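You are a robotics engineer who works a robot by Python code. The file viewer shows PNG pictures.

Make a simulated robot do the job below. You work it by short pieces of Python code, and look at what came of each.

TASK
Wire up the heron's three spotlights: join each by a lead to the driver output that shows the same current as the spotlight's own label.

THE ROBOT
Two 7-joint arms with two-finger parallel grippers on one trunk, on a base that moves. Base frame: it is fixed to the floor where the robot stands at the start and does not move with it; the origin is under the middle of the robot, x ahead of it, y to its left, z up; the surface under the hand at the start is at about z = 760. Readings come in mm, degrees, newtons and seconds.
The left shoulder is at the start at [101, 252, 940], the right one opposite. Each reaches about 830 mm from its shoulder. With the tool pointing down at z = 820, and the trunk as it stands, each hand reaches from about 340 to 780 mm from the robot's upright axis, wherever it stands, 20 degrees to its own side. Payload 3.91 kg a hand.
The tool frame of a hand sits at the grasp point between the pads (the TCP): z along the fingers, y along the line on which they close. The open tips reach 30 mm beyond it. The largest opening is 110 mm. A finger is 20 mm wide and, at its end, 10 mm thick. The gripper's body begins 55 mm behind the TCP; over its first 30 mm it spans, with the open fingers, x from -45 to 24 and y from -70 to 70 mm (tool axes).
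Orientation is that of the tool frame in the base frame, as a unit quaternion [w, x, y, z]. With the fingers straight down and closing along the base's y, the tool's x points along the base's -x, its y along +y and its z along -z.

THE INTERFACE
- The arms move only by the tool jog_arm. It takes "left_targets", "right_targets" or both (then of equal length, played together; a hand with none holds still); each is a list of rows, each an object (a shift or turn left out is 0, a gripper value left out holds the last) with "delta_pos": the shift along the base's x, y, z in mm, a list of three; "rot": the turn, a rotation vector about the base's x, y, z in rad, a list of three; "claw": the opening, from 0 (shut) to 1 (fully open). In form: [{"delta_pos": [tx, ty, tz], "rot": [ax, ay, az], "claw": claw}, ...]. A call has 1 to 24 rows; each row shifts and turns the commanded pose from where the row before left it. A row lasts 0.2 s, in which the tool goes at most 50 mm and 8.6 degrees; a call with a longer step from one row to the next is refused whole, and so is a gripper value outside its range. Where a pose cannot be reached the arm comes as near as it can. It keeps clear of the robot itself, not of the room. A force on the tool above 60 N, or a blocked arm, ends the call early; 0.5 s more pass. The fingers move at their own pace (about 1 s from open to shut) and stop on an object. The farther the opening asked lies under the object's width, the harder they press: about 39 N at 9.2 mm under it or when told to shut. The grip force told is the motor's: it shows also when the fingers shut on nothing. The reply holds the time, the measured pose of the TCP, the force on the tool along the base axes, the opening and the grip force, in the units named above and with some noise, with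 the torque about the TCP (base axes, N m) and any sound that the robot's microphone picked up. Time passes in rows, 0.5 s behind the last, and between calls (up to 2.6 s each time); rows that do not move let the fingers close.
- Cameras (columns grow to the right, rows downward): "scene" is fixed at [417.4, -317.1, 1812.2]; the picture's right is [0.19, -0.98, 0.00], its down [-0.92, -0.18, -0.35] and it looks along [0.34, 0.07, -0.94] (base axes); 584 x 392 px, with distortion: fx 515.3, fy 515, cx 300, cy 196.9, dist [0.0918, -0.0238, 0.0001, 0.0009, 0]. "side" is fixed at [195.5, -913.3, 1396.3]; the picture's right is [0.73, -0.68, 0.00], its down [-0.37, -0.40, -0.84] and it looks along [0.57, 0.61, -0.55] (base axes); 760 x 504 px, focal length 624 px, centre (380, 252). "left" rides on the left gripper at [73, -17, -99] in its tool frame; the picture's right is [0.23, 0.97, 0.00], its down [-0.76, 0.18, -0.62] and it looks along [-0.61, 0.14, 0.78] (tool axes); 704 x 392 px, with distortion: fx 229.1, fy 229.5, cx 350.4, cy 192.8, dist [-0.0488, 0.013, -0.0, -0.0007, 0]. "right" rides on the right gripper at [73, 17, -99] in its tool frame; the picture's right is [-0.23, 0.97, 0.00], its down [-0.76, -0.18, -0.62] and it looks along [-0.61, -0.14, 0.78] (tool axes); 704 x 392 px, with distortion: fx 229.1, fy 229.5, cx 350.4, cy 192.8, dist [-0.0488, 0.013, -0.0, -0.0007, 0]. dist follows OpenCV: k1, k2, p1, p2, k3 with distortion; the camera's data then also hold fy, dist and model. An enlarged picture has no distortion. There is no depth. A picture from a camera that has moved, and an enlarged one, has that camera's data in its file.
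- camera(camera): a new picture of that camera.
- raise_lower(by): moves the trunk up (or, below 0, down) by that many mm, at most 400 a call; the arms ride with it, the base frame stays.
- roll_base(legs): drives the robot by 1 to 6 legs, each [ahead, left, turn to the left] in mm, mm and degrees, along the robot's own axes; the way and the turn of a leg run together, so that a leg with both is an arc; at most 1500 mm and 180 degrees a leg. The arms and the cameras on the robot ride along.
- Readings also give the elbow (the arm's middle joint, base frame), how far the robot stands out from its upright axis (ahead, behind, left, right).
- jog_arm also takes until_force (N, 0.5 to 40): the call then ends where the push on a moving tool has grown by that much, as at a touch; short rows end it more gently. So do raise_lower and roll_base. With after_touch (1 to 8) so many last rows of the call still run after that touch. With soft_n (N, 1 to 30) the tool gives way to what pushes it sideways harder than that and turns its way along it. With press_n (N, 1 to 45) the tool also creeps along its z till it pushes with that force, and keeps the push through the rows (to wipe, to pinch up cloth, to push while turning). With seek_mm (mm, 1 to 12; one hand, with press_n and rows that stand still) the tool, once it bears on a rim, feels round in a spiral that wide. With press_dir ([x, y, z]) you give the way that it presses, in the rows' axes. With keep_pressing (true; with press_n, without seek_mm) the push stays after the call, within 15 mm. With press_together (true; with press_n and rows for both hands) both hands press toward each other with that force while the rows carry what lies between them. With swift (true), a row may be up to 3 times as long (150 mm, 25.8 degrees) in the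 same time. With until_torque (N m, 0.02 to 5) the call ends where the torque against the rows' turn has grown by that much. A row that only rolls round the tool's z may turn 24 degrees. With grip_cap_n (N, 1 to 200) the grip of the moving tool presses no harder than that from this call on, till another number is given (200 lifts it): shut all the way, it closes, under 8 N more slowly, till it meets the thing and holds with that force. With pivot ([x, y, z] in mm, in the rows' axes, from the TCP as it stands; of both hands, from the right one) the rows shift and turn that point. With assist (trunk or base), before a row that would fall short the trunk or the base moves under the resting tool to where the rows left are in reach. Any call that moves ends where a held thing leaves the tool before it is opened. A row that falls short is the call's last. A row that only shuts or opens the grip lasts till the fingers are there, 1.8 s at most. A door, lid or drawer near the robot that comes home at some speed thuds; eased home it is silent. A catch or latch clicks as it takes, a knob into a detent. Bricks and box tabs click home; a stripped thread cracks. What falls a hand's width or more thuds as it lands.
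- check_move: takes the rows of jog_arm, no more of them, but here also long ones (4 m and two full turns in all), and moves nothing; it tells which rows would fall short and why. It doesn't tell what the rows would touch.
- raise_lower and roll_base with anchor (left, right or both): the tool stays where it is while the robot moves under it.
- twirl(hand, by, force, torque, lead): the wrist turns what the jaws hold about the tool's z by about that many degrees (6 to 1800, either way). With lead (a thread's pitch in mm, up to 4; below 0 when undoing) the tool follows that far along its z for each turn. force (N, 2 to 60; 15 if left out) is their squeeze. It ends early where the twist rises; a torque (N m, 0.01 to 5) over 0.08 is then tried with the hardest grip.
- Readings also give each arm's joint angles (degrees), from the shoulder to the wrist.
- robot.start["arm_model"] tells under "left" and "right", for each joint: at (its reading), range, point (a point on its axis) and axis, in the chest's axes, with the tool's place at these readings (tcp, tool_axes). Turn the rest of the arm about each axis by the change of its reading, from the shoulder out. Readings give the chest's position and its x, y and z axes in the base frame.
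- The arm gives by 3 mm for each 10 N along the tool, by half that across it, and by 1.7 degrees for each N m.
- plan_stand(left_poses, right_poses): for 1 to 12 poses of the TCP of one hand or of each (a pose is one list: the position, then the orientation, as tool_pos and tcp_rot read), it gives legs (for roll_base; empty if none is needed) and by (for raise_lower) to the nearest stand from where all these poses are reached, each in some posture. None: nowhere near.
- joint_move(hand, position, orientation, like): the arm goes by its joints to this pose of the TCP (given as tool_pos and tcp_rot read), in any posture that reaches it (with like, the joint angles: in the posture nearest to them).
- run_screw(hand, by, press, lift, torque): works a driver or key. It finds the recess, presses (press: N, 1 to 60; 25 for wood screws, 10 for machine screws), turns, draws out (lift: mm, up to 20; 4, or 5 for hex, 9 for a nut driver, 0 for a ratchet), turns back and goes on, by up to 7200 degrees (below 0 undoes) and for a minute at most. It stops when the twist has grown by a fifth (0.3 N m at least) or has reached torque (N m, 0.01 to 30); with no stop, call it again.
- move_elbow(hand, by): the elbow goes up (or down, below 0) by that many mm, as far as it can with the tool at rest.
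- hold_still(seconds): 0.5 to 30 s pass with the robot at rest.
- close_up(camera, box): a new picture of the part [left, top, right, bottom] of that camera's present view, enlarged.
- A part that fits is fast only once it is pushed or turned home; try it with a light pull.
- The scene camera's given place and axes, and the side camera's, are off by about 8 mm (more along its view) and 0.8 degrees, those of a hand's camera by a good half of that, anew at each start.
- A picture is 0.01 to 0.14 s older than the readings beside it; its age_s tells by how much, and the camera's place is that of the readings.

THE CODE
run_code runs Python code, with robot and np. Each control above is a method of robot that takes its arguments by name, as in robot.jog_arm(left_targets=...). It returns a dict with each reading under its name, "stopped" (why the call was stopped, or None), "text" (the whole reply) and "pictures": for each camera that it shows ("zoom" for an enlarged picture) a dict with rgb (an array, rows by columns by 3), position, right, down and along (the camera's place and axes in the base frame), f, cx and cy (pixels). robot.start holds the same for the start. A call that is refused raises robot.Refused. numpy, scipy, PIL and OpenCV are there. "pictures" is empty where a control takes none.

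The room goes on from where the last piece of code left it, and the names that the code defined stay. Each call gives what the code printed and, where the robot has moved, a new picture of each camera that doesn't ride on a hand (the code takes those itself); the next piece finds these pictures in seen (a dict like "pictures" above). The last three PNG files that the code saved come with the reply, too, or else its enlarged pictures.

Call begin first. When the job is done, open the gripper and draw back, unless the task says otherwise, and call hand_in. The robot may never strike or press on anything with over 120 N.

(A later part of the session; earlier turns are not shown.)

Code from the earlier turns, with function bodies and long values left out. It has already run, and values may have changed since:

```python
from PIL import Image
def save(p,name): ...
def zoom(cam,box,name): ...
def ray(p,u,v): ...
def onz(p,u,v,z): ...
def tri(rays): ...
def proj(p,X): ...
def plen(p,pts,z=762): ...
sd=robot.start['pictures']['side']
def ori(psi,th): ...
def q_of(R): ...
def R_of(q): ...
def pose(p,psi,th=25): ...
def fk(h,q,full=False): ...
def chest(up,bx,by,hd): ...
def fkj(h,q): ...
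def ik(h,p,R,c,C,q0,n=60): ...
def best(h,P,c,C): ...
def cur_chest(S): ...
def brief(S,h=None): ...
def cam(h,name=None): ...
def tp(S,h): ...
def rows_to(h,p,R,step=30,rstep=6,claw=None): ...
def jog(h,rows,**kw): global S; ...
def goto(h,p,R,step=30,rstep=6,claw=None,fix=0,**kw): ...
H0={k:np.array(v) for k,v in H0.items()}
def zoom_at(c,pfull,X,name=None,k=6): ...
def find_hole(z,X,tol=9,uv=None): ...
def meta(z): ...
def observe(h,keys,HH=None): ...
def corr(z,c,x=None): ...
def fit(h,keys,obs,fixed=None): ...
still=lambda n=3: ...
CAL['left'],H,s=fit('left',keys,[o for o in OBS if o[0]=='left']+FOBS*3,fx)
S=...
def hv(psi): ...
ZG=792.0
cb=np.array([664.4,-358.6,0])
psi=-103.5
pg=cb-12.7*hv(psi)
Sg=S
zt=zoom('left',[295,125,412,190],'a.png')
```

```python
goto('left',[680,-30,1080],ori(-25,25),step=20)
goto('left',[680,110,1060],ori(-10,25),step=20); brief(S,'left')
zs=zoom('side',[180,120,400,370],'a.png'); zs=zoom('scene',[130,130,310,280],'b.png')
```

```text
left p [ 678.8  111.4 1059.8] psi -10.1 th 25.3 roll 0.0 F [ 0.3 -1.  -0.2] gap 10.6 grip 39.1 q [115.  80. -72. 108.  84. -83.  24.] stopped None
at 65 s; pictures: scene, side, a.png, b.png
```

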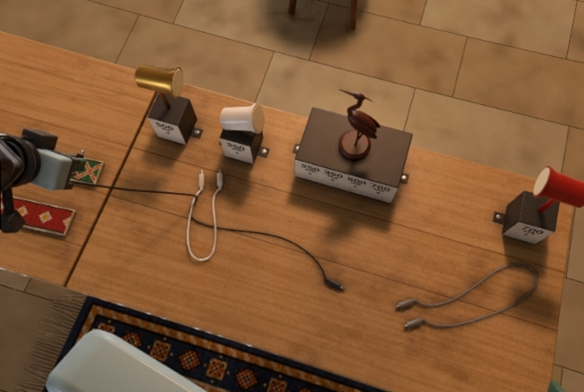

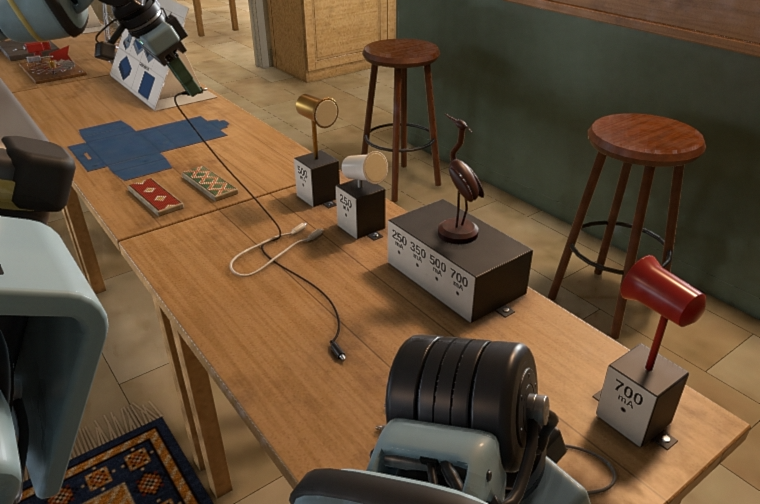

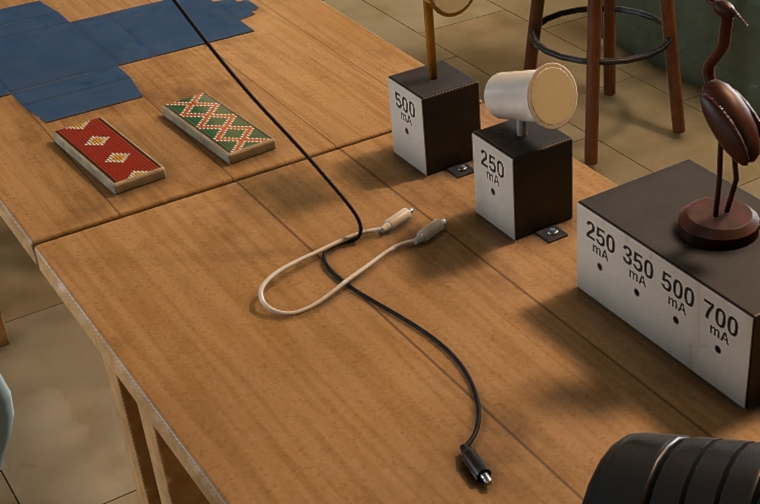

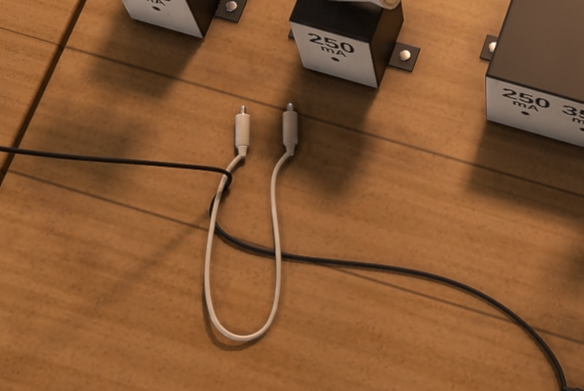

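```python
rows=rows_to('left',[640,-30,1165],ori(-15,30),step=20); print(robot.check_move(left_targets=rows)['text'])
jog('left',rows); brief(S,'left')
zs=zoom('side',[180,120,400,370],'a.png'); pl=cam('left','b.png')
```

```text
every row is in reach
left p [ 640.5  -32.1 1164.9] psi -14.7 th 29.4 roll 0.2 F [-0.6  0.  -0.8] gap 10.6 grip 39.1 q [127.  64. -67. 118.  89. -96.  45.] stopped None
at 68 s; pictures: scene, side, a.png, b.png
```

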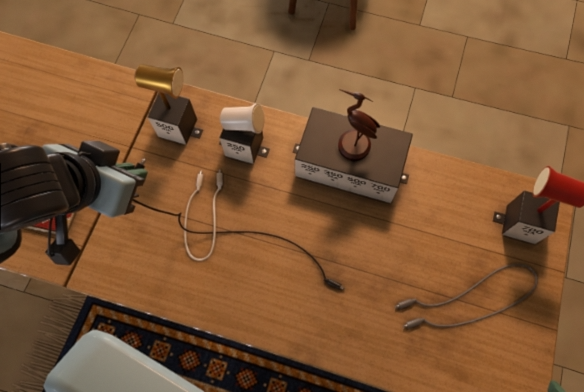

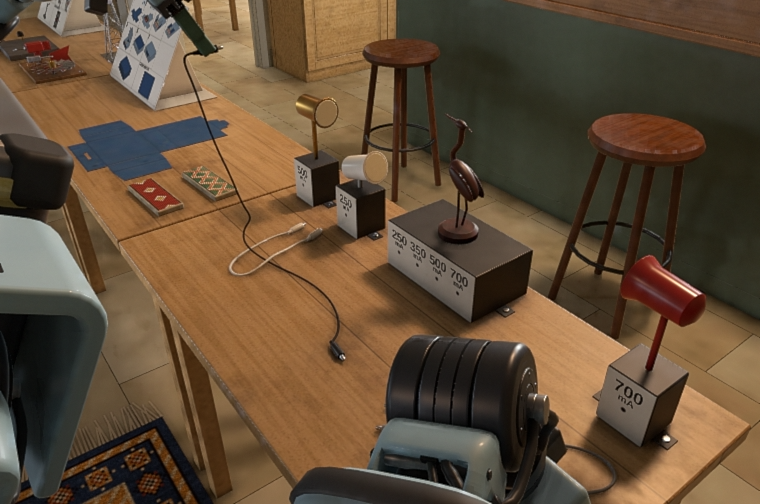

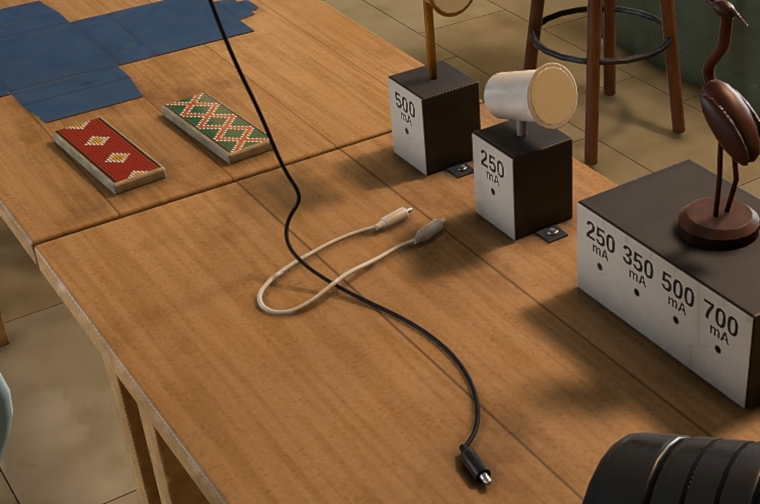

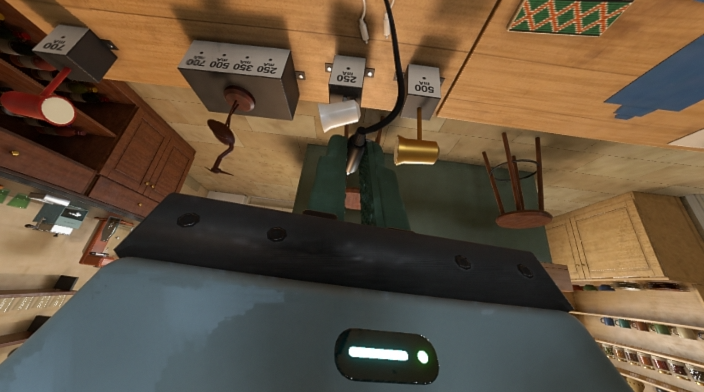

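```python
PSI=-5.9; D=hv(PSI); LAT=np.array([-D[1],D[0],0]); UP=np.array([0,0,1.])
def tcp_for(hole,gap,fw=34,dz=25.5): return np.array(hole)-(fw+gap)*D+dz*UP
goto('left',[630,110,1060],ori(-10,25),step=20)
goto('left',[650,160,920],ori(PSI,25),step=20)
goto('left',[760,100,850],ori(PSI,25),step=20)
goto('left',tcp_for(H['L500'],25),ori(PSI,25),step=12,fix=1); S=robot.hold_still(seconds=0.5); brief(S,'left')
zt=zoom('left',[295,135,412,200],'a.png'); zs=zoom_at('side',sd,H0['L500'],'b.png')
print(proj(corr(zt,'left'),H['L500']))
```

```text
left p [817.9  73.  822.2] psi -5.8 th 25.0 roll 0.3 F [ 0.2  0.6 -1. ] gap 10.6 grip 39.2 q [ 94.  53. -80.  72.  69. -55.  24.] stopped None
[257.06 325.8 ]
at 77 s; pictures: scene, side, a.png, b.png
```

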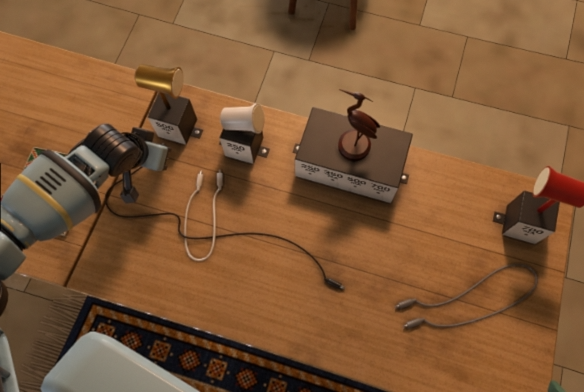

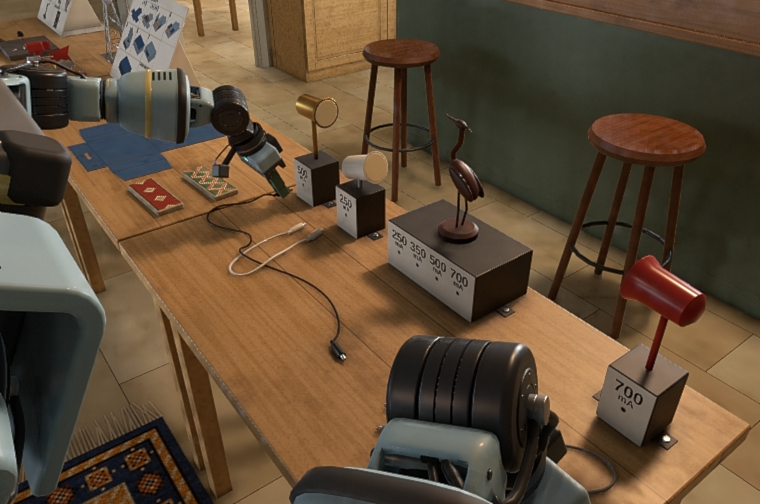

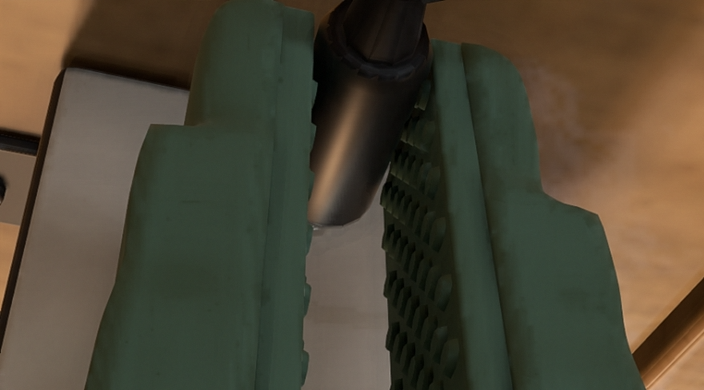

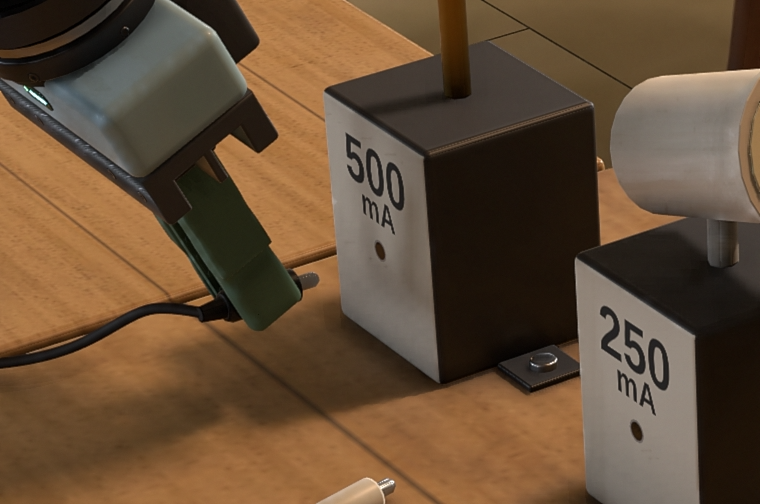

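```python
def side_err(zs,pin_uv,hole_uv,hole):
    # returns the along gap and the residual across the axis (mm), supposing no lateral error
    zc=corr(zs,'side'); o,d=ray(zc,*hole_uv); Xh=o+d*((hole-o)@LAT)/(d@LAT)
    o,d=ray(zc,*pin_uv); Xp=o+d*((hole-o)@LAT)/(d@LAT)
    e=Xp-Xh; print('pin - hole: along %.1f up %.1f (if pin is 1 mm left of that plane: along %+.2f up %+.2f)'%(e@D,e[2],(d@D)/(d@LAT),d[2]/(d@LAT)))
side_err(zs,(319,277),(379.5,250.5),H['L500'])
p0=tp(S,'left')[0]
jog('left',[{'delta_pos':(-9*LAT).tolist()}]+still(3)); brief(S,'left')
zt=zoom('left',[295,135,412,200],'a.png'); zc=corr(zt,'left')
f=find_hole(zc,H['L500'],tol=4); print(f,proj(zc,H['L500']))
def hole_from(zc,u,v,hole):
    o,d=ray(zc,u,v); X=o+d*((hole-o)@D)/(d@D); e=X-hole; print('hole seen at',X,'lat %.1f up %.1f'%(e@LAT,e[2])); return X
if f: hole_from(zc,f[1],f[2],H['L500'])
```

```text
pin - hole: along -24.8 up -2.8 (if pin is 1 mm left of that plane: along +0.53 up -0.58)
left p [815.4  63.3 821.7] psi -5.8 th 25.0 roll 0.3 F [ 0.   0.2 -0.3] gap 10.6 grip 38.7 q [ 94.  52. -80.  73.  68. -56.  25.] stopped None
(np.float64(1.1234629833702048), 325.52684783935547, 347.58003997802734, np.float64(6.307475976322691), np.float64(5.4593374858173975)) [322.22 355.14]
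hole seen at [877.4   66.3  795.97] lat 0.4 up -1.2
at 78 s; pictures: scene, side, a.png
```

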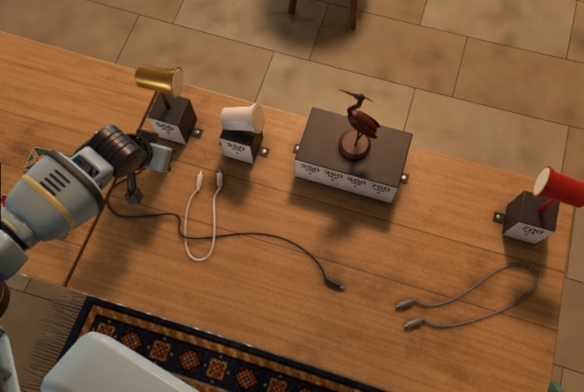

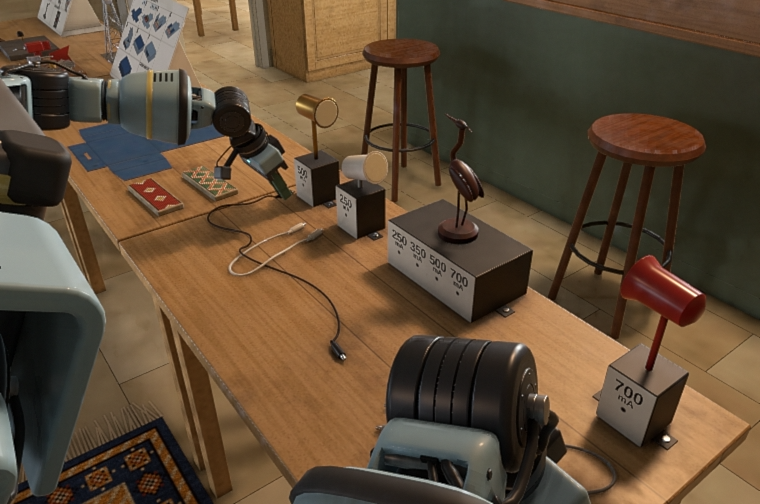

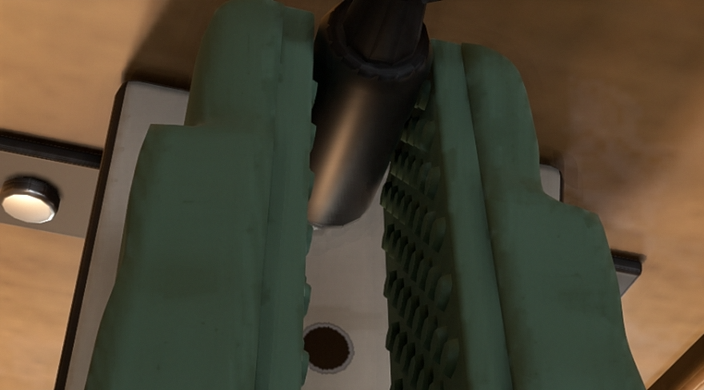

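```python
hole_from(zc,124,81,H['L500']); hole_from(zc,560,168,H['L500'])
p,R=tp(S,'left')
for dz in (23,25.5,28):
    print(dz,[proj(zc,p+fw*D-dz*UP) for fw in (-3,24.5,34)])
Sg['left_tool_pos']
print(ray(zc,325,348)[1])
```

```text
hole seen at [873.95  32.87 758.7 ] lat -33.2 up -38.5
hole seen at [880.8   99.15 758.63] lat 33.4 up -38.6
23 [array([361.79,  58.22]), array([306.94, 211.26]), array([291.84, 253.41])]
25.5 [array([363.95,  37.28]), array([309.17, 192.49]), array([294.05, 235.31])]
28 [array([366.07,  16.71]), array([311.36, 173.99]), array([296.24, 217.46])]
[ 0.89  0.04 -0.46]
at 78 s; pictures: none, as the robot has not moved
```

```python
hole=H['L500']+0.2*LAT
goto('left',tcp_for(hole,6,dz=27.7),ori(PSI,25),step=6); jog('left',still(3)); brief(S,'left'); print(tcp_for(hole,6,dz=27.7))
zt=zoom('left',[295,135,412,200],'a.png'); zs=zoom_at('side',sd,H0['L500'],'b.png')
def crop(z,u,v,name,w=80,k=4):
    im=np.asarray(z['rgb']).astype(np.uint8); u0,v0=int(u-w),int(v-w*0.7)
    Image.fromarray(im).crop((u0,v0,u0+2*w,v0+int(1.4*w))).resize((2*w*k,int(1.4*w)*k),Image.BICUBIC).save(name); print('crop origin',u0,v0,'x',k)
crop(zs,360,255,'c.png')
```

```text
left p [839.8  71.6 825.1] psi -5.8 th 25.1 roll -0.1 F [ 0.7  0.9 -0.2] gap 10.6 grip 39.2 q [ 94.  49. -78.  66.  71. -56.  20.] stopped None
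[837.6   70.25 824.91]
crop origin 280 199 x 4
at 80 s; pictures: scene, side, a.png, b.png, c.png
```

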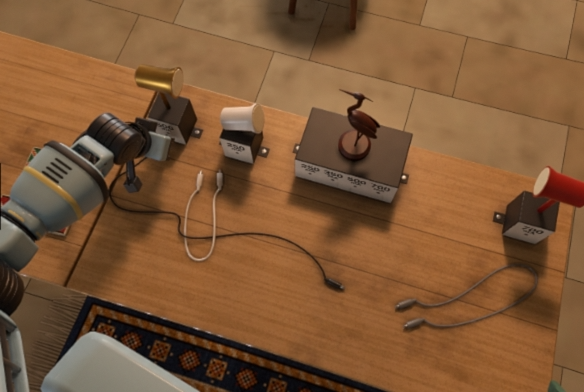

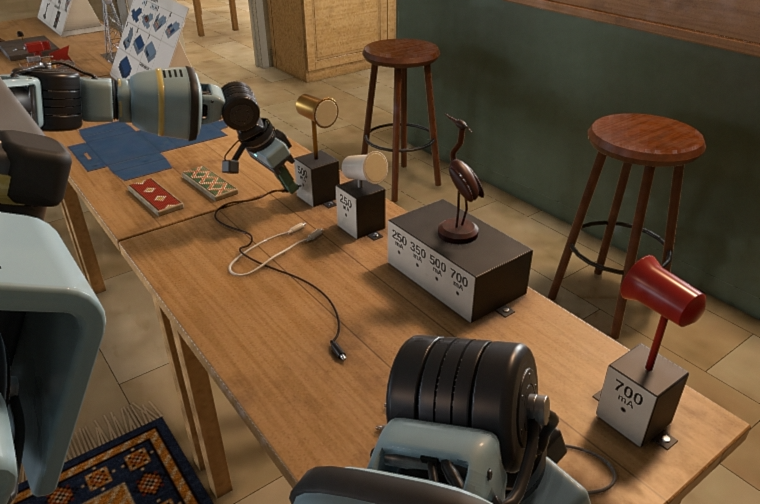

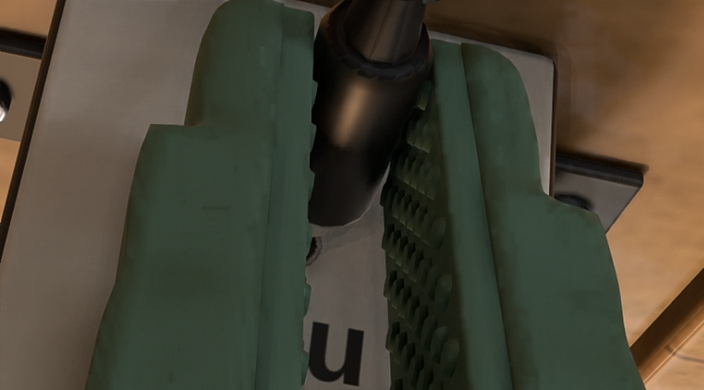

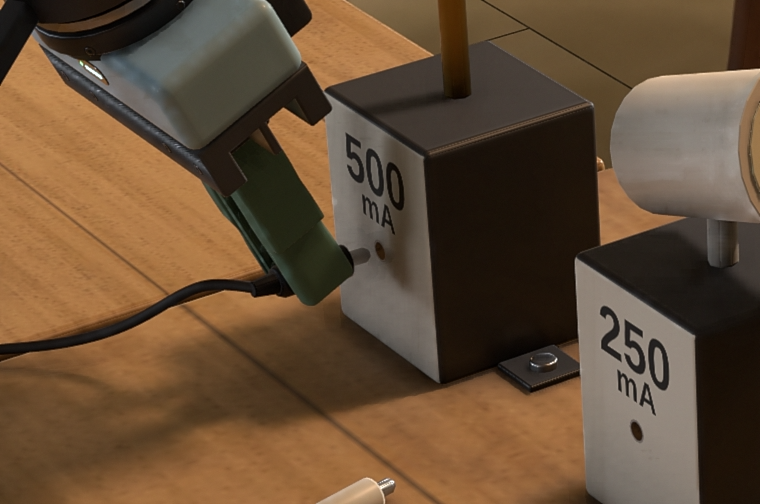

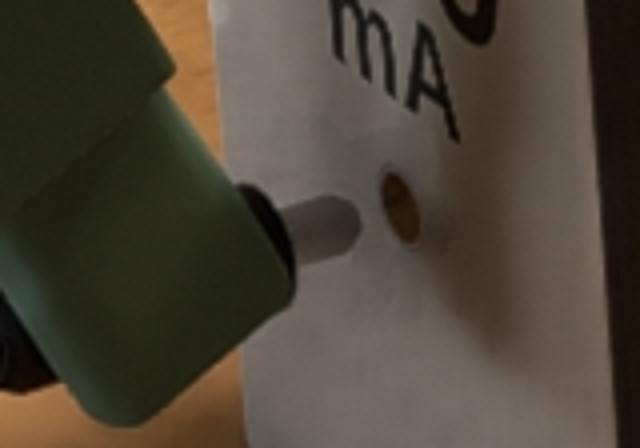

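```python
def rel(h,hole,fw=34,dz=27.7):
    p,R=tp(S,h); e=p+fw*D-dz*UP-hole; F=np.array(S[h+'_force'])
    print('depth %.1f lat %.1f up %.1f | F along %.1f lat %.1f up %.1f'%(e@D,e@LAT,e[2],F@D,F@LAT,F[2]),'M',S[h+'_moment'],[l for l in S['text'].split('\n') if 'sound' in l.lower() or 'hear' in l.lower() or 'click' in l.lower()])
rel('left',hole)
jog('left',[{'delta_pos':(1.0*D).tolist()}]*18,until_force=6); rel('left',hole)
print(S['text'])
zt=zoom('left',[295,135,412,200],'a.png'); zs=zoom_at('side',sd,H0['L500']); crop(zs,360,255,'c.png')
```

```text
depth -3.9 lat 1.6 up 0.2 | F along 0.6 lat 1.0 up -0.2 M [0.01, -0.01, 0.02] []
STOPPED: stopped in row 10 (left hand): the force on the tool changed by as much as was asked; the commanded pose now lies on the row's line, as far along as the tool got
depth 1.8 lat -0.4 up 0.1 | F along -0.1 lat -2.7 up 0.0 M [-0.06, 0.01, -0.06] []
time: 82.5
left_tool_pos: [845.3, 69.1, 825.0]
left_tcp_rot: [0.214, 0.052, 0.975, -0.014]
left_force: [-0.4, -2.7, 0.0]
left_moment: [-0.06, 0.01, -0.06]
left_finger_gap: 10.6
left_grip_force: 39.1
left_joint angles: [94.6, 47.4, -77.8, 62.7, 72.0, -55.9, 17.2]
left_elbow: [475.2, 161.2, 1058.5]
right_tool_pos: [481.2, -765.3, 960.2]
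right_tcp_rot: [0.217, 0.05, 0.975, -0.011]
right_force: [0.7, 0.1, -0.3]
right_moment: [-0.02, 0.01, 0.02]
right_finger_gap: 109.9
right_grip_force: 0.0
right_joint angles: [-2.1, 74.9, 34.2, 131.4, 69.9, -81.4, 32.3]
right_elbow: [121.9, -867.2, 1069.5]
left joints allow a turn about the tool's z of: [190.0, -160.0]
trunk travel left (down, up): [-406.0, 108.0]
robot x, y, heading: [129.8, -283.2, -6.2]
stands out: [694.0, 289.0, 546.0, 652.0]
chest position: [174.6, -287.9, 1152.4]
chest axes: [[0.8923, -0.0942, -0.4416], [0.1051, 0.9945, 0.0002], [0.4391, -0.0466, 0.8972]]
stopped in row 10 (left hand): the force on the tool changed by as much as was asked; the commanded pose now lies on the row's line, as far along as the tool got
crop origin 280 199 x 4
at 82 s; pictures: scene, side, a.png, c.png
```

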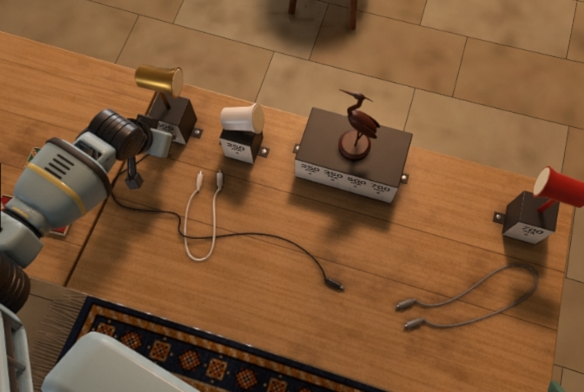

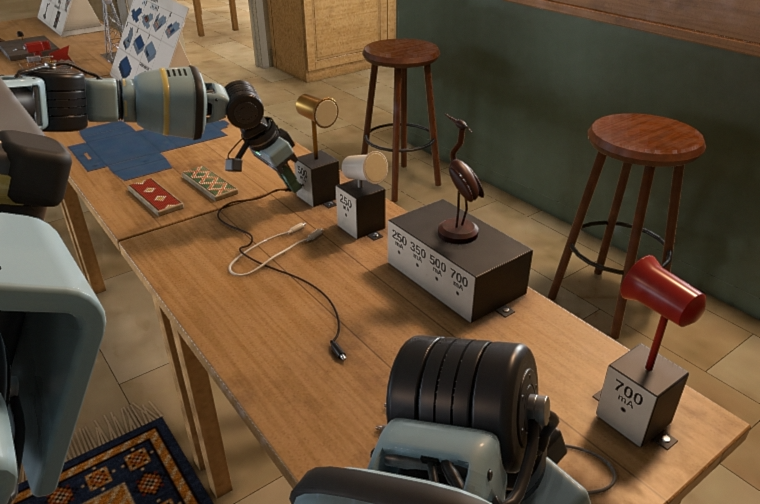

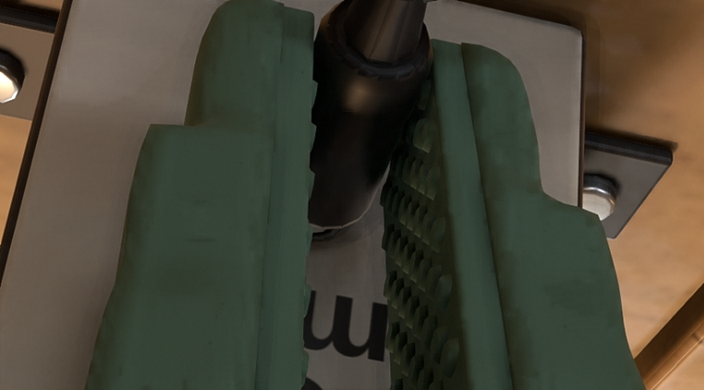

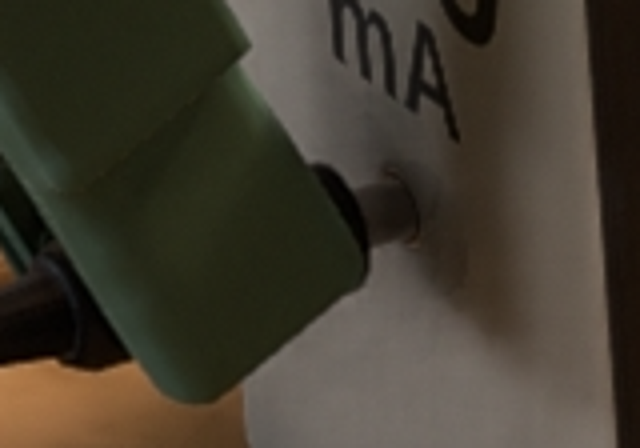

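```python
jog('left',[{'delta_pos':(-0.8*LAT).tolist()}]+still(3)); rel('left',hole)
jog('left',[{'delta_pos':(1.0*D).tolist()}]*14,until_force=15); rel('left',hole)
print(S['text'].split('chest axes')[1])
zt=zoom('left',[295,135,412,200],'a.png'); zs=zoom_at('side',sd,H0['L500']); crop(zs,360,255,'c.png')
```

```text
depth 1.7 lat -0.4 up 0.1 | F along 1.3 lat -2.5 up -0.4 M [-0.08, -0.01, -0.1] []
STOPPED: stopped in row 14 (left hand): the force on the tool changed by as much as was asked; the commanded pose now lies on the row's line, as far along as the tool got
depth 7.3 lat -0.9 up 0.6 | F along -3.6 lat -2.9 up 0.1 M [-0.09, 0.07, -0.08] ['heard: snap']
: [[0.8925, -0.0943, -0.4411], [0.1052, 0.9944, 0.0003], [0.4386, -0.0467, 0.8975]]
heard: snap
stopped in row 14 (left hand): the force on the tool changed by as much as was asked; the commanded pose now lies on the row's line, as far along as the tool got
crop origin 280 199 x 4
at 87 s; pictures: scene, side, a.png, c.png
```

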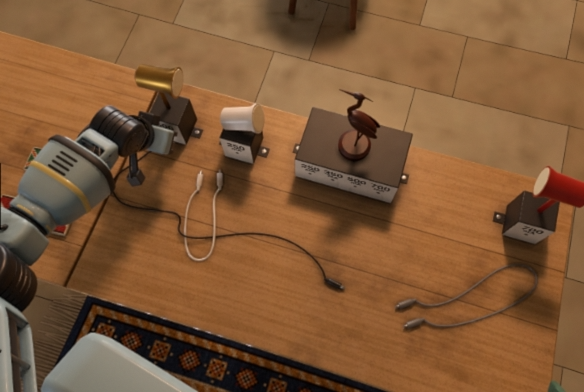

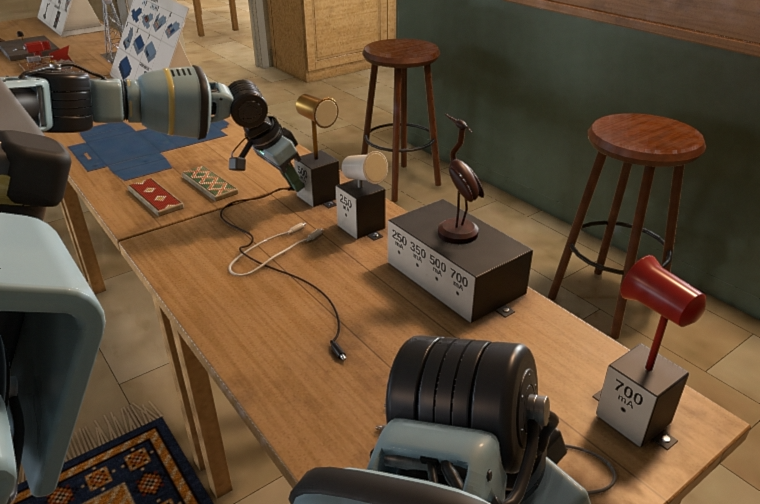

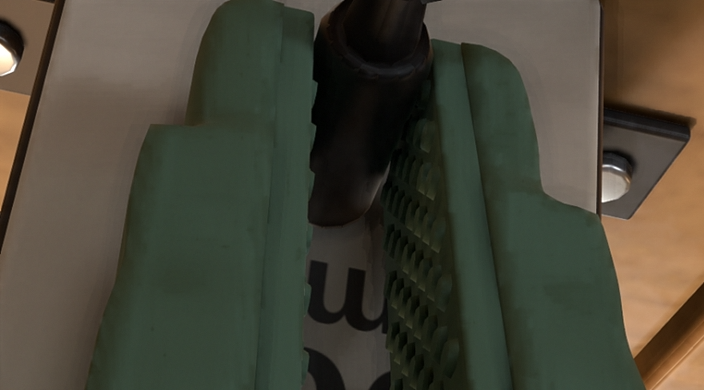

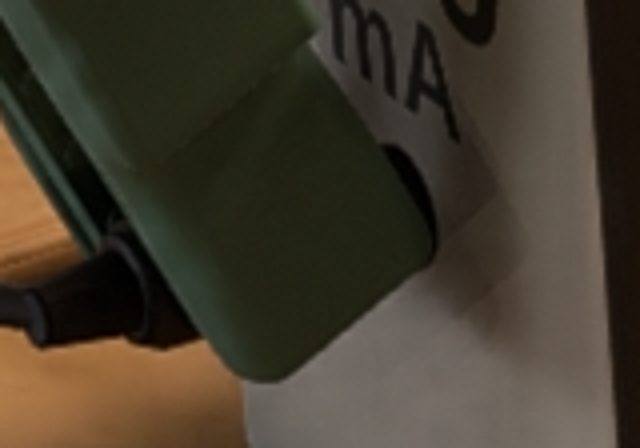

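```python
def pulltest(h,hole,dz=27.7,fw=34):
    for i in range(8):
        jog(h,[{'delta_pos':(-0.6*D).tolist()}]+still(3)); rel(h,hole,fw,dz)
        if np.array(S[h+'_force'])@D>2.5: break
    for i in range(8):
        jog(h,[{'delta_pos':(0.8*D).tolist()}]+still(3)); rel(h,hole,fw,dz)
        if np.array(S[h+'_force'])@D<-3: break
pulltest('left',hole)
def release(h,gap=24):
    jog(h,[{'claw':gap/110}]+still(2)); brief(S,h)
    jog(h,[{'delta_pos':(-2*D+10*UP).tolist()}]*3+[{'delta_pos':(-15*D+10*UP).tolist()}]*3); brief(S,h)
```

```text
depth 7.3 lat -0.8 up 0.6 | F along -2.0 lat -2.8 up 0.4 M [-0.05, 0.03, -0.06] []
depth 7.3 lat -0.8 up 0.6 | F along -1.9 lat -2.7 up 0.5 M [-0.06, 0.02, -0.05] []
depth 7.3 lat -0.8 up 0.6 | F along 0.5 lat -1.9 up -0.3 M [-0.07, 0.0, -0.1] []
depth 7.3 lat -0.8 up 0.5 | F along 0.5 lat -2.7 up -0.7 M [-0.05, 0.0, -0.05] []
depth 7.2 lat -0.8 up 0.5 | F along 3.0 lat -1.9 up -0.5 M [-0.04, -0.04, -0.08] []
depth 7.2 lat -0.8 up 0.5 | F along 0.3 lat -2.8 up -1.3 M [-0.06, -0.04, -0.05] []
depth 7.2 lat -0.8 up 0.5 | F along -0.0 lat -2.6 up -0.6 M [-0.08, -0.03, -0.07] []
depth 7.3 lat -0.8 up 0.6 | F along -1.8 lat -3.6 up 0.4 M [-0.04, 0.02, -0.13] []
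depth 7.4 lat -0.8 up 0.7 | F along -4.5 lat -3.2 up -0.3 M [-0.07, 0.07, -0.08] []
at 95 s; pictures: scene, side
```

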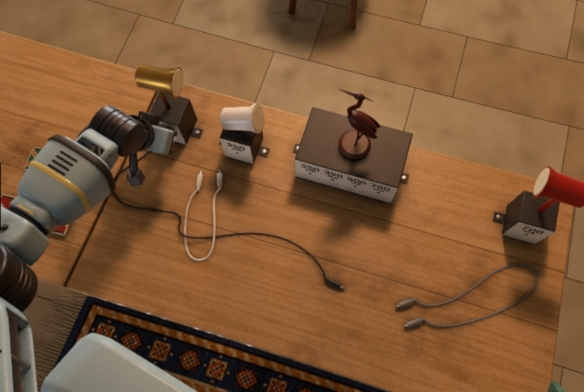

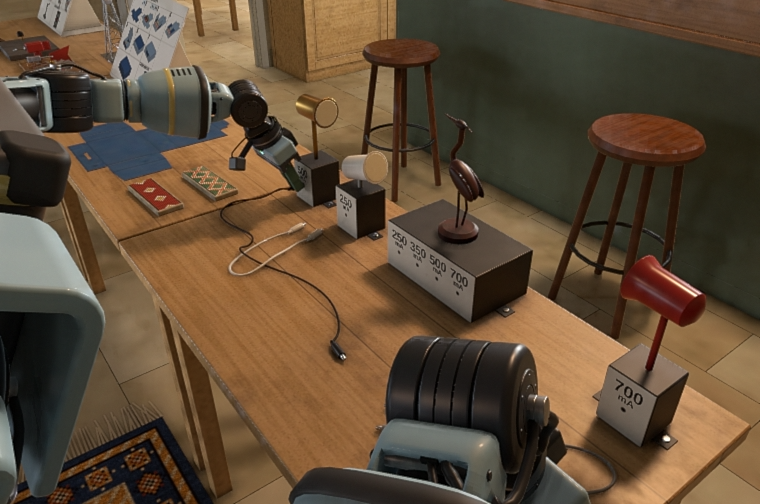

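```python
def release(h,gap=24):
    jog(h,[{'claw':gap/110}]+still(2)); brief(S,h)
    jog(h,[{'delta_pos':(-4*D+7*UP).tolist()}]*3+[{'delta_pos':(-15*D+12*UP).tolist()}]*3); brief(S,h)
jog('left',[{'delta_pos':(-1.5*D-1.2*LAT).tolist()}]+still(3)); rel('left',hole)
release('left')
zs=zoom_at('side',sd,H0['L500'],'b.png')
goto('left',[765,-62,860],ori(14,25),claw=28/110); S=robot.hold_still(seconds=0.5); brief(S,'left')
pl=cam('left','a.png'); zb=zoom_at('left',corr(pl,'left'),[805,-45,765],'c.png',k=4.5)
```

```text
depth 7.3 lat -1.1 up 0.6 | F along -0.8 lat 1.7 up 0.1 M [0.01, 0.02, 0.01] []
left p [850.7  67.8 825.5] psi -5.9 th 24.8 roll -0.2 F [0.  0.1 0.4] gap 24.7 grip 0.1 q [ 95.  46. -77.  60.  72. -56.  16.] stopped None
left p [794.1  73.6 883.2] psi -5.9 th 25.0 roll -0.1 F [ 0.9 -0.1  0.3] gap 24.7 grip 0.0 q [ 96.  59. -75.  84.  69. -63.  27.] stopped None
left p [765.7 -61.8 859. ] psi 14.1 th 25.1 roll -0.2 F [ 0.3  0.4 -0.4] gap 27.9 grip 0.1 q [ 96.  45. -80.  93.  52. -77.  71.] stopped None
at 101 s; pictures: scene, side, b.png, a.png, c.png
```

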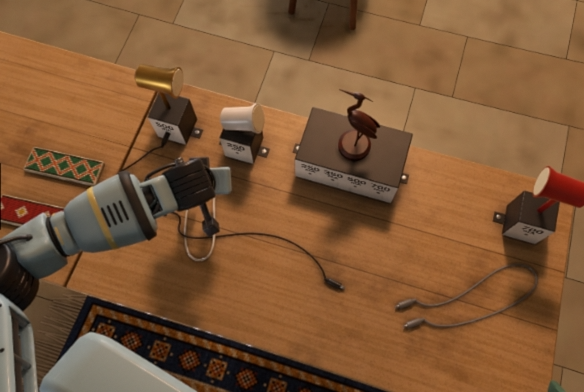

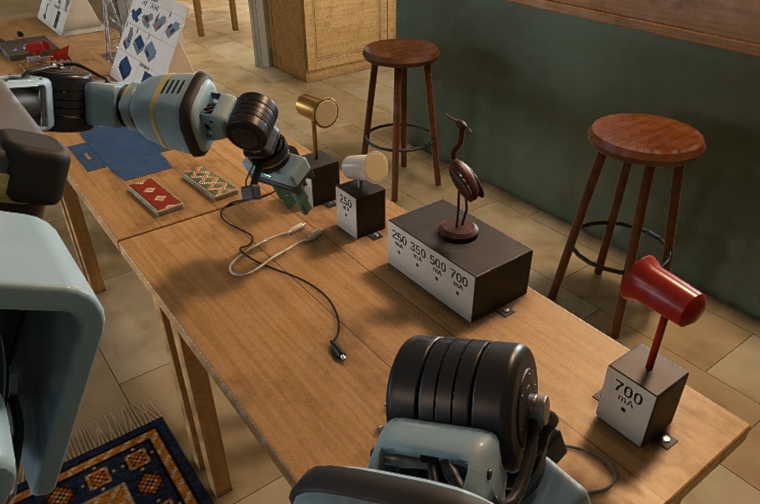

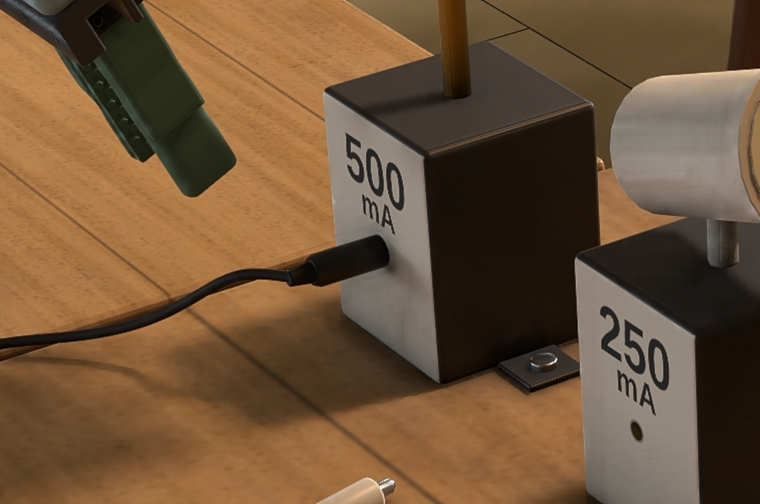

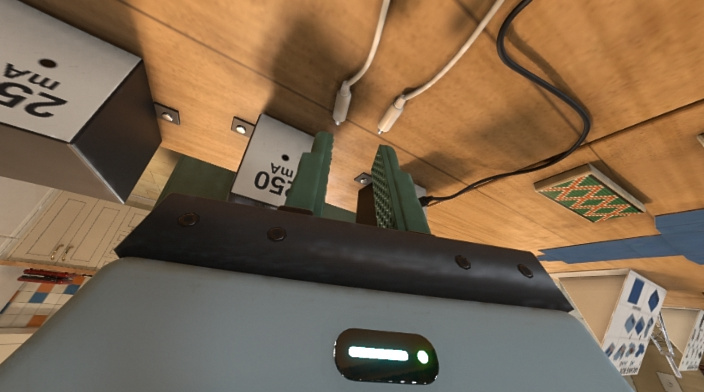

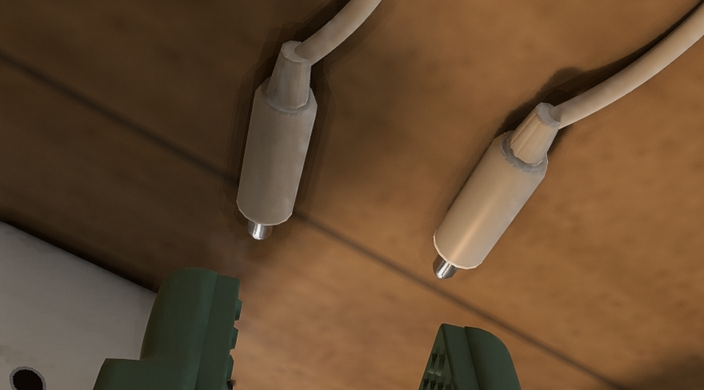

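```python
def plug_from(z,c,tip,front,rear,relief,zc_=766.2):
    zc=corr(z,c); P=np.array([onz(zc,*uv,zc_) for uv in (tip,front,rear,relief)])
    u,s_,vt=np.linalg.svd(P[:,:2]-P[:,:2].mean(0)); d=vt[0]*np.sign(vt[0]@(P[0]-P[3])[:2])
    psi=np.degrees(np.arctan2(d[1],d[0])); m=P.mean(0); sr=(P-m)[:,:2]@d
    cen=m+hv(psi)*(sr[2]+13.6)
    print('psi %.1f'%psi,'centre',cen,'s',sr-sr[2],'off',(P-m)[:,:2]@[-d[1],d[0]]); return cen,psi
plug_from(zb,'left',(445,270),(459,247),(525,152),(548,115))
cen,psi=plug_from(zb,'left',(260,232),(264,205),(287,96),(295,52))
def descend(h,cen,psi,zg=None):
    pg=cen-12.7*hv(psi); pg[2]=zg or ZG
    goto(h,pg+[0,0,16]-4*hv(psi),ori(psi,25),step=15,fix=0); brief(S,h)
    goto(h,pg,ori(psi,25),step=3,until_force=5); brief(S,h); print('target',pg)
descend('left',cen,psi)
zt=zoom('left',[295,125,412,190],'a.png'); zs=zoom_at('side',sd,cen,'b.png')
```

```text
psi 7.1 centre [790.54 -21.37 766.2 ] s [34.5  27.08  0.   -8.81] off [ 0.11 -0.18  0.19 -0.12]
psi 14.8 centre [801.58 -63.16 766.2 ] s [34.83 27.09  0.   -9.17] off [ 0.11 -0.16  0.09 -0.04]
left p [785.4 -67.1 807.8] psi 15.0 th 24.8 roll 0.0 F [-0.2  0.1 -0.4] gap 27.9 grip 0.1 q [ 93.  40. -80.  84.  49. -73.  70.] stopped None
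left p [790.  -66.9 793.4] psi 15.0 th 24.7 roll -0.1 F [-0.3  0.1 -0.4] gap 27.9 grip 0.1 q [ 91.  39. -80.  82.  48. -71.  69.] stopped None
target [789.3  -66.41 792.  ]
at 104 s; pictures: scene, side, a.png, b.png
```

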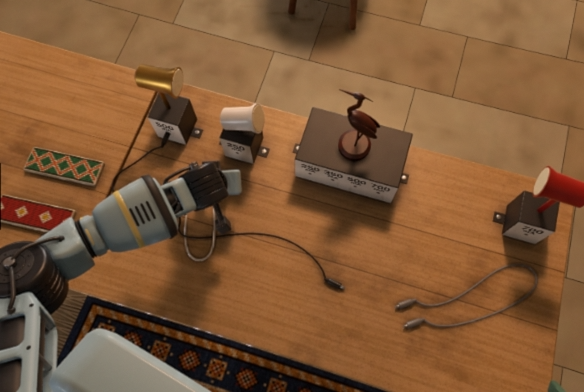

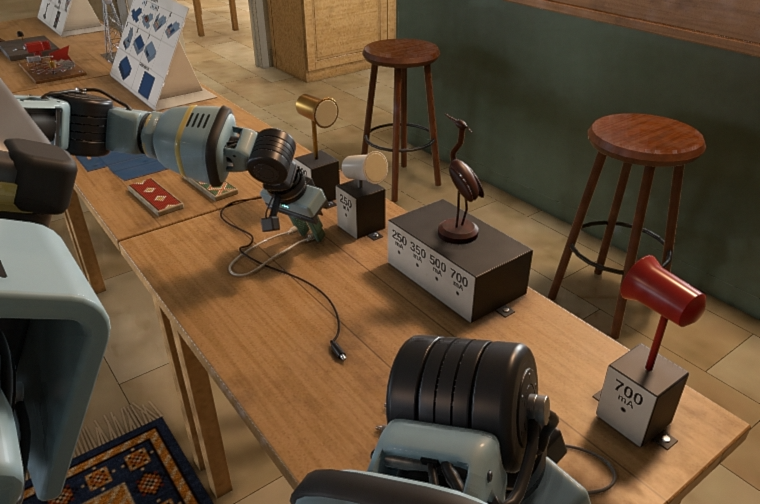

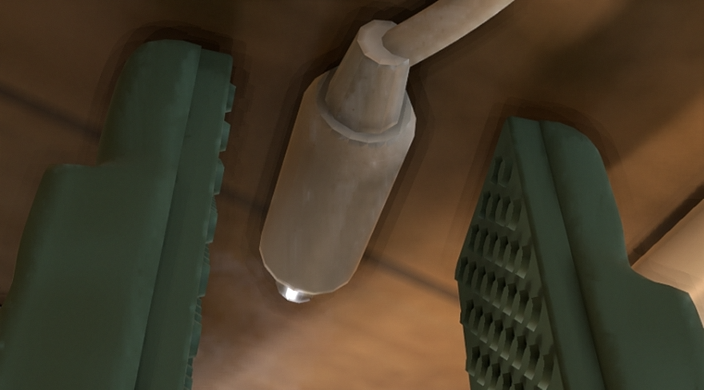

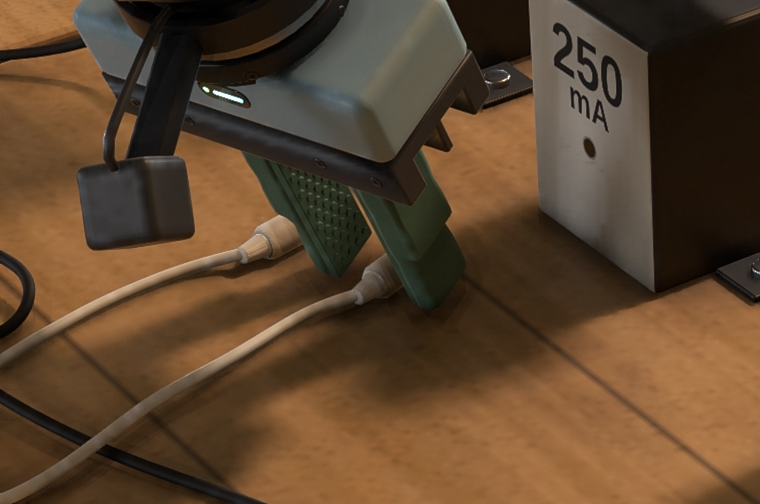

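```python
def touch_grip(h):
    global Sg
    jog(h,[{'delta_pos':[0,0,-0.5]}]*12,until_force=2.5); brief(S,h)
    jog(h,[{'delta_pos':[0,0,0.8],'claw':17/110}]+still(2)); brief(S,h)
    jog(h,[{'claw':0.0}]+still(3)); brief(S,h); Sg=S
touch_grip('left')
zt=zoom('left',[295,125,412,190],'c.png')
jog('left',[{'delta_pos':[-3,0,10]}]*4+still(2)); brief(S,'left')
zt=zoom('left',[295,125,412,190],'a.png'); zs=zoom_at('side',sd,tp(S,'left')[0]+[10,0,-30],'b.png')
```

```text
STOPPED: stopped in row 7 (left hand): the force on the tool changed by as much as was asked; the commanded pose now lies on the row's line, as far along as the tool got
left p [789.6 -66.4 791.6] psi 15.0 th 24.7 roll -0.1 F [-0.5 -0.7  1.3] gap 27.9 grip 0.0 q [ 91.  39. -80.  82.  48. -71.  69.] stopped stopped in row 7 (left hand): the force on the tool changed by as much as was asked; the commanded pose now lies on the row's line, as far along as the tool got
left p [789.4 -66.6 792.7] psi 15.0 th 24.7 roll -0.1 F [-0.2 -0.2  0.3] gap 16.7 grip 0.0 q [ 91.  39. -80.  82.  48. -71.  69.] stopped None
left p [789.8 -66.4 792.5] psi 14.5 th 24.8 roll -0.0 F [-0.8 -0.8 -0.3] gap 10.6 grip 38.9 q [ 91.  39. -80.  82.  48. -70.  69.] stopped None
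left p [778.6 -67.3 832.1] psi 14.6 th 24.7 roll -0.0 F [ 0.3 -0.7  0.3] gap 10.6 grip 39.3 q [ 94.  42. -78.  89.  50. -76.  70.] stopped None
at 110 s; pictures: scene, side, c.png, a.png, b.png
```

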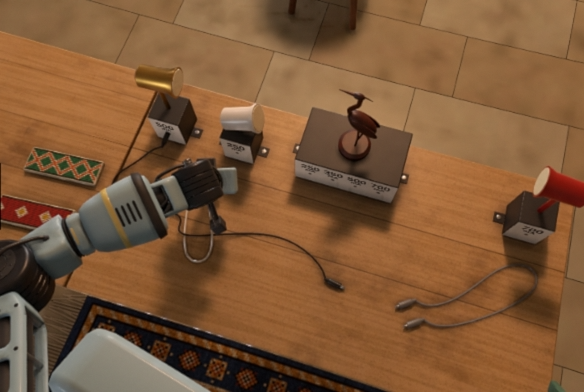

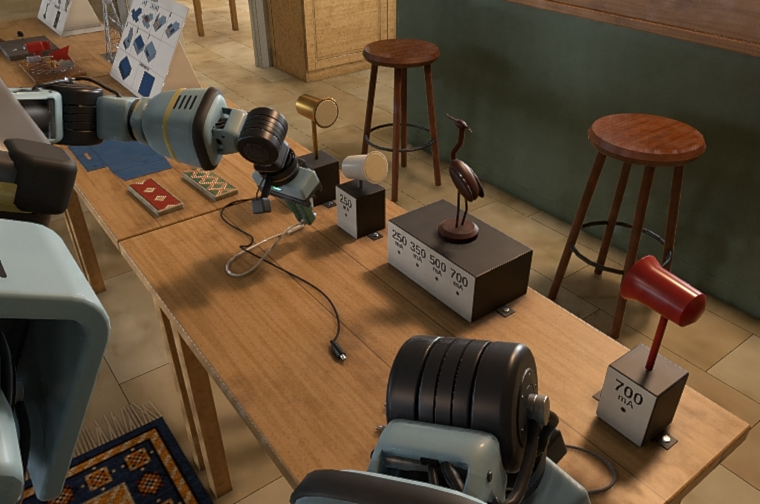

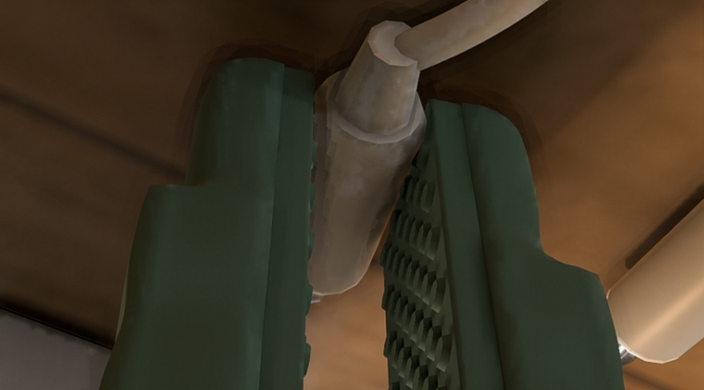

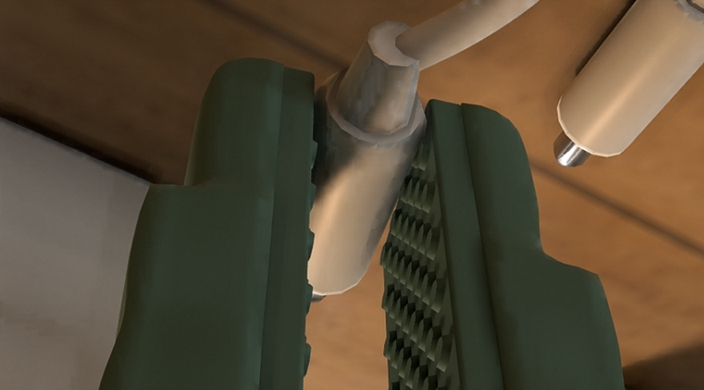

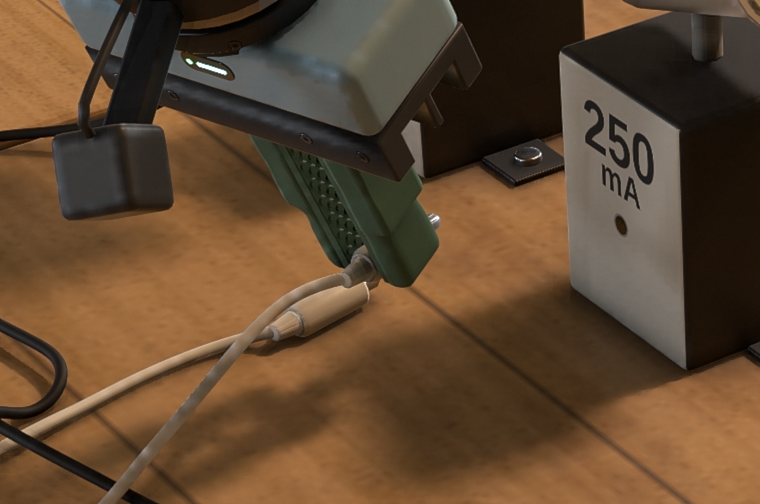

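```python
hole=H['D250']-0.5*LAT; FW,DZ=35.7,28.5
goto('left',[755,-160,840],ori(0,25),step=15)
goto('left',tcp_for(hole,20,FW,DZ),ori(PSI,25),step=15)
goto('left',tcp_for(hole,7,FW,DZ),ori(PSI,25),step=5); jog('left',still(3)); brief(S,'left'); rel('left',hole,FW,DZ)
def views(h,k):
    global zt,zs
    zt=zoom(h,[295,135,412,200],'a.png'); zs=zoom_at('side',sd,H0[k],'b.png'); u,v=proj(zs,H0[k]); crop(zs,u-20,v+4,'c.png')
views('left','D250')
```

```text
left p [ 798.9 -253.2  826. ] psi -5.8 th 25.0 roll -0.0 F [-0.8  0.1  0.4] gap 10.6 grip 39.0 q [ 96.  18. -81.  71.  50. -72.  56.] stopped None
depth -7.1 lat -0.9 up 0.2 | F along -0.8 lat 0.0 up 0.4 M [0.01, -0.03, 0.02] []
crop origin 280 200 x 4
at 115 s; pictures: scene, side, a.png, b.png, c.png
```

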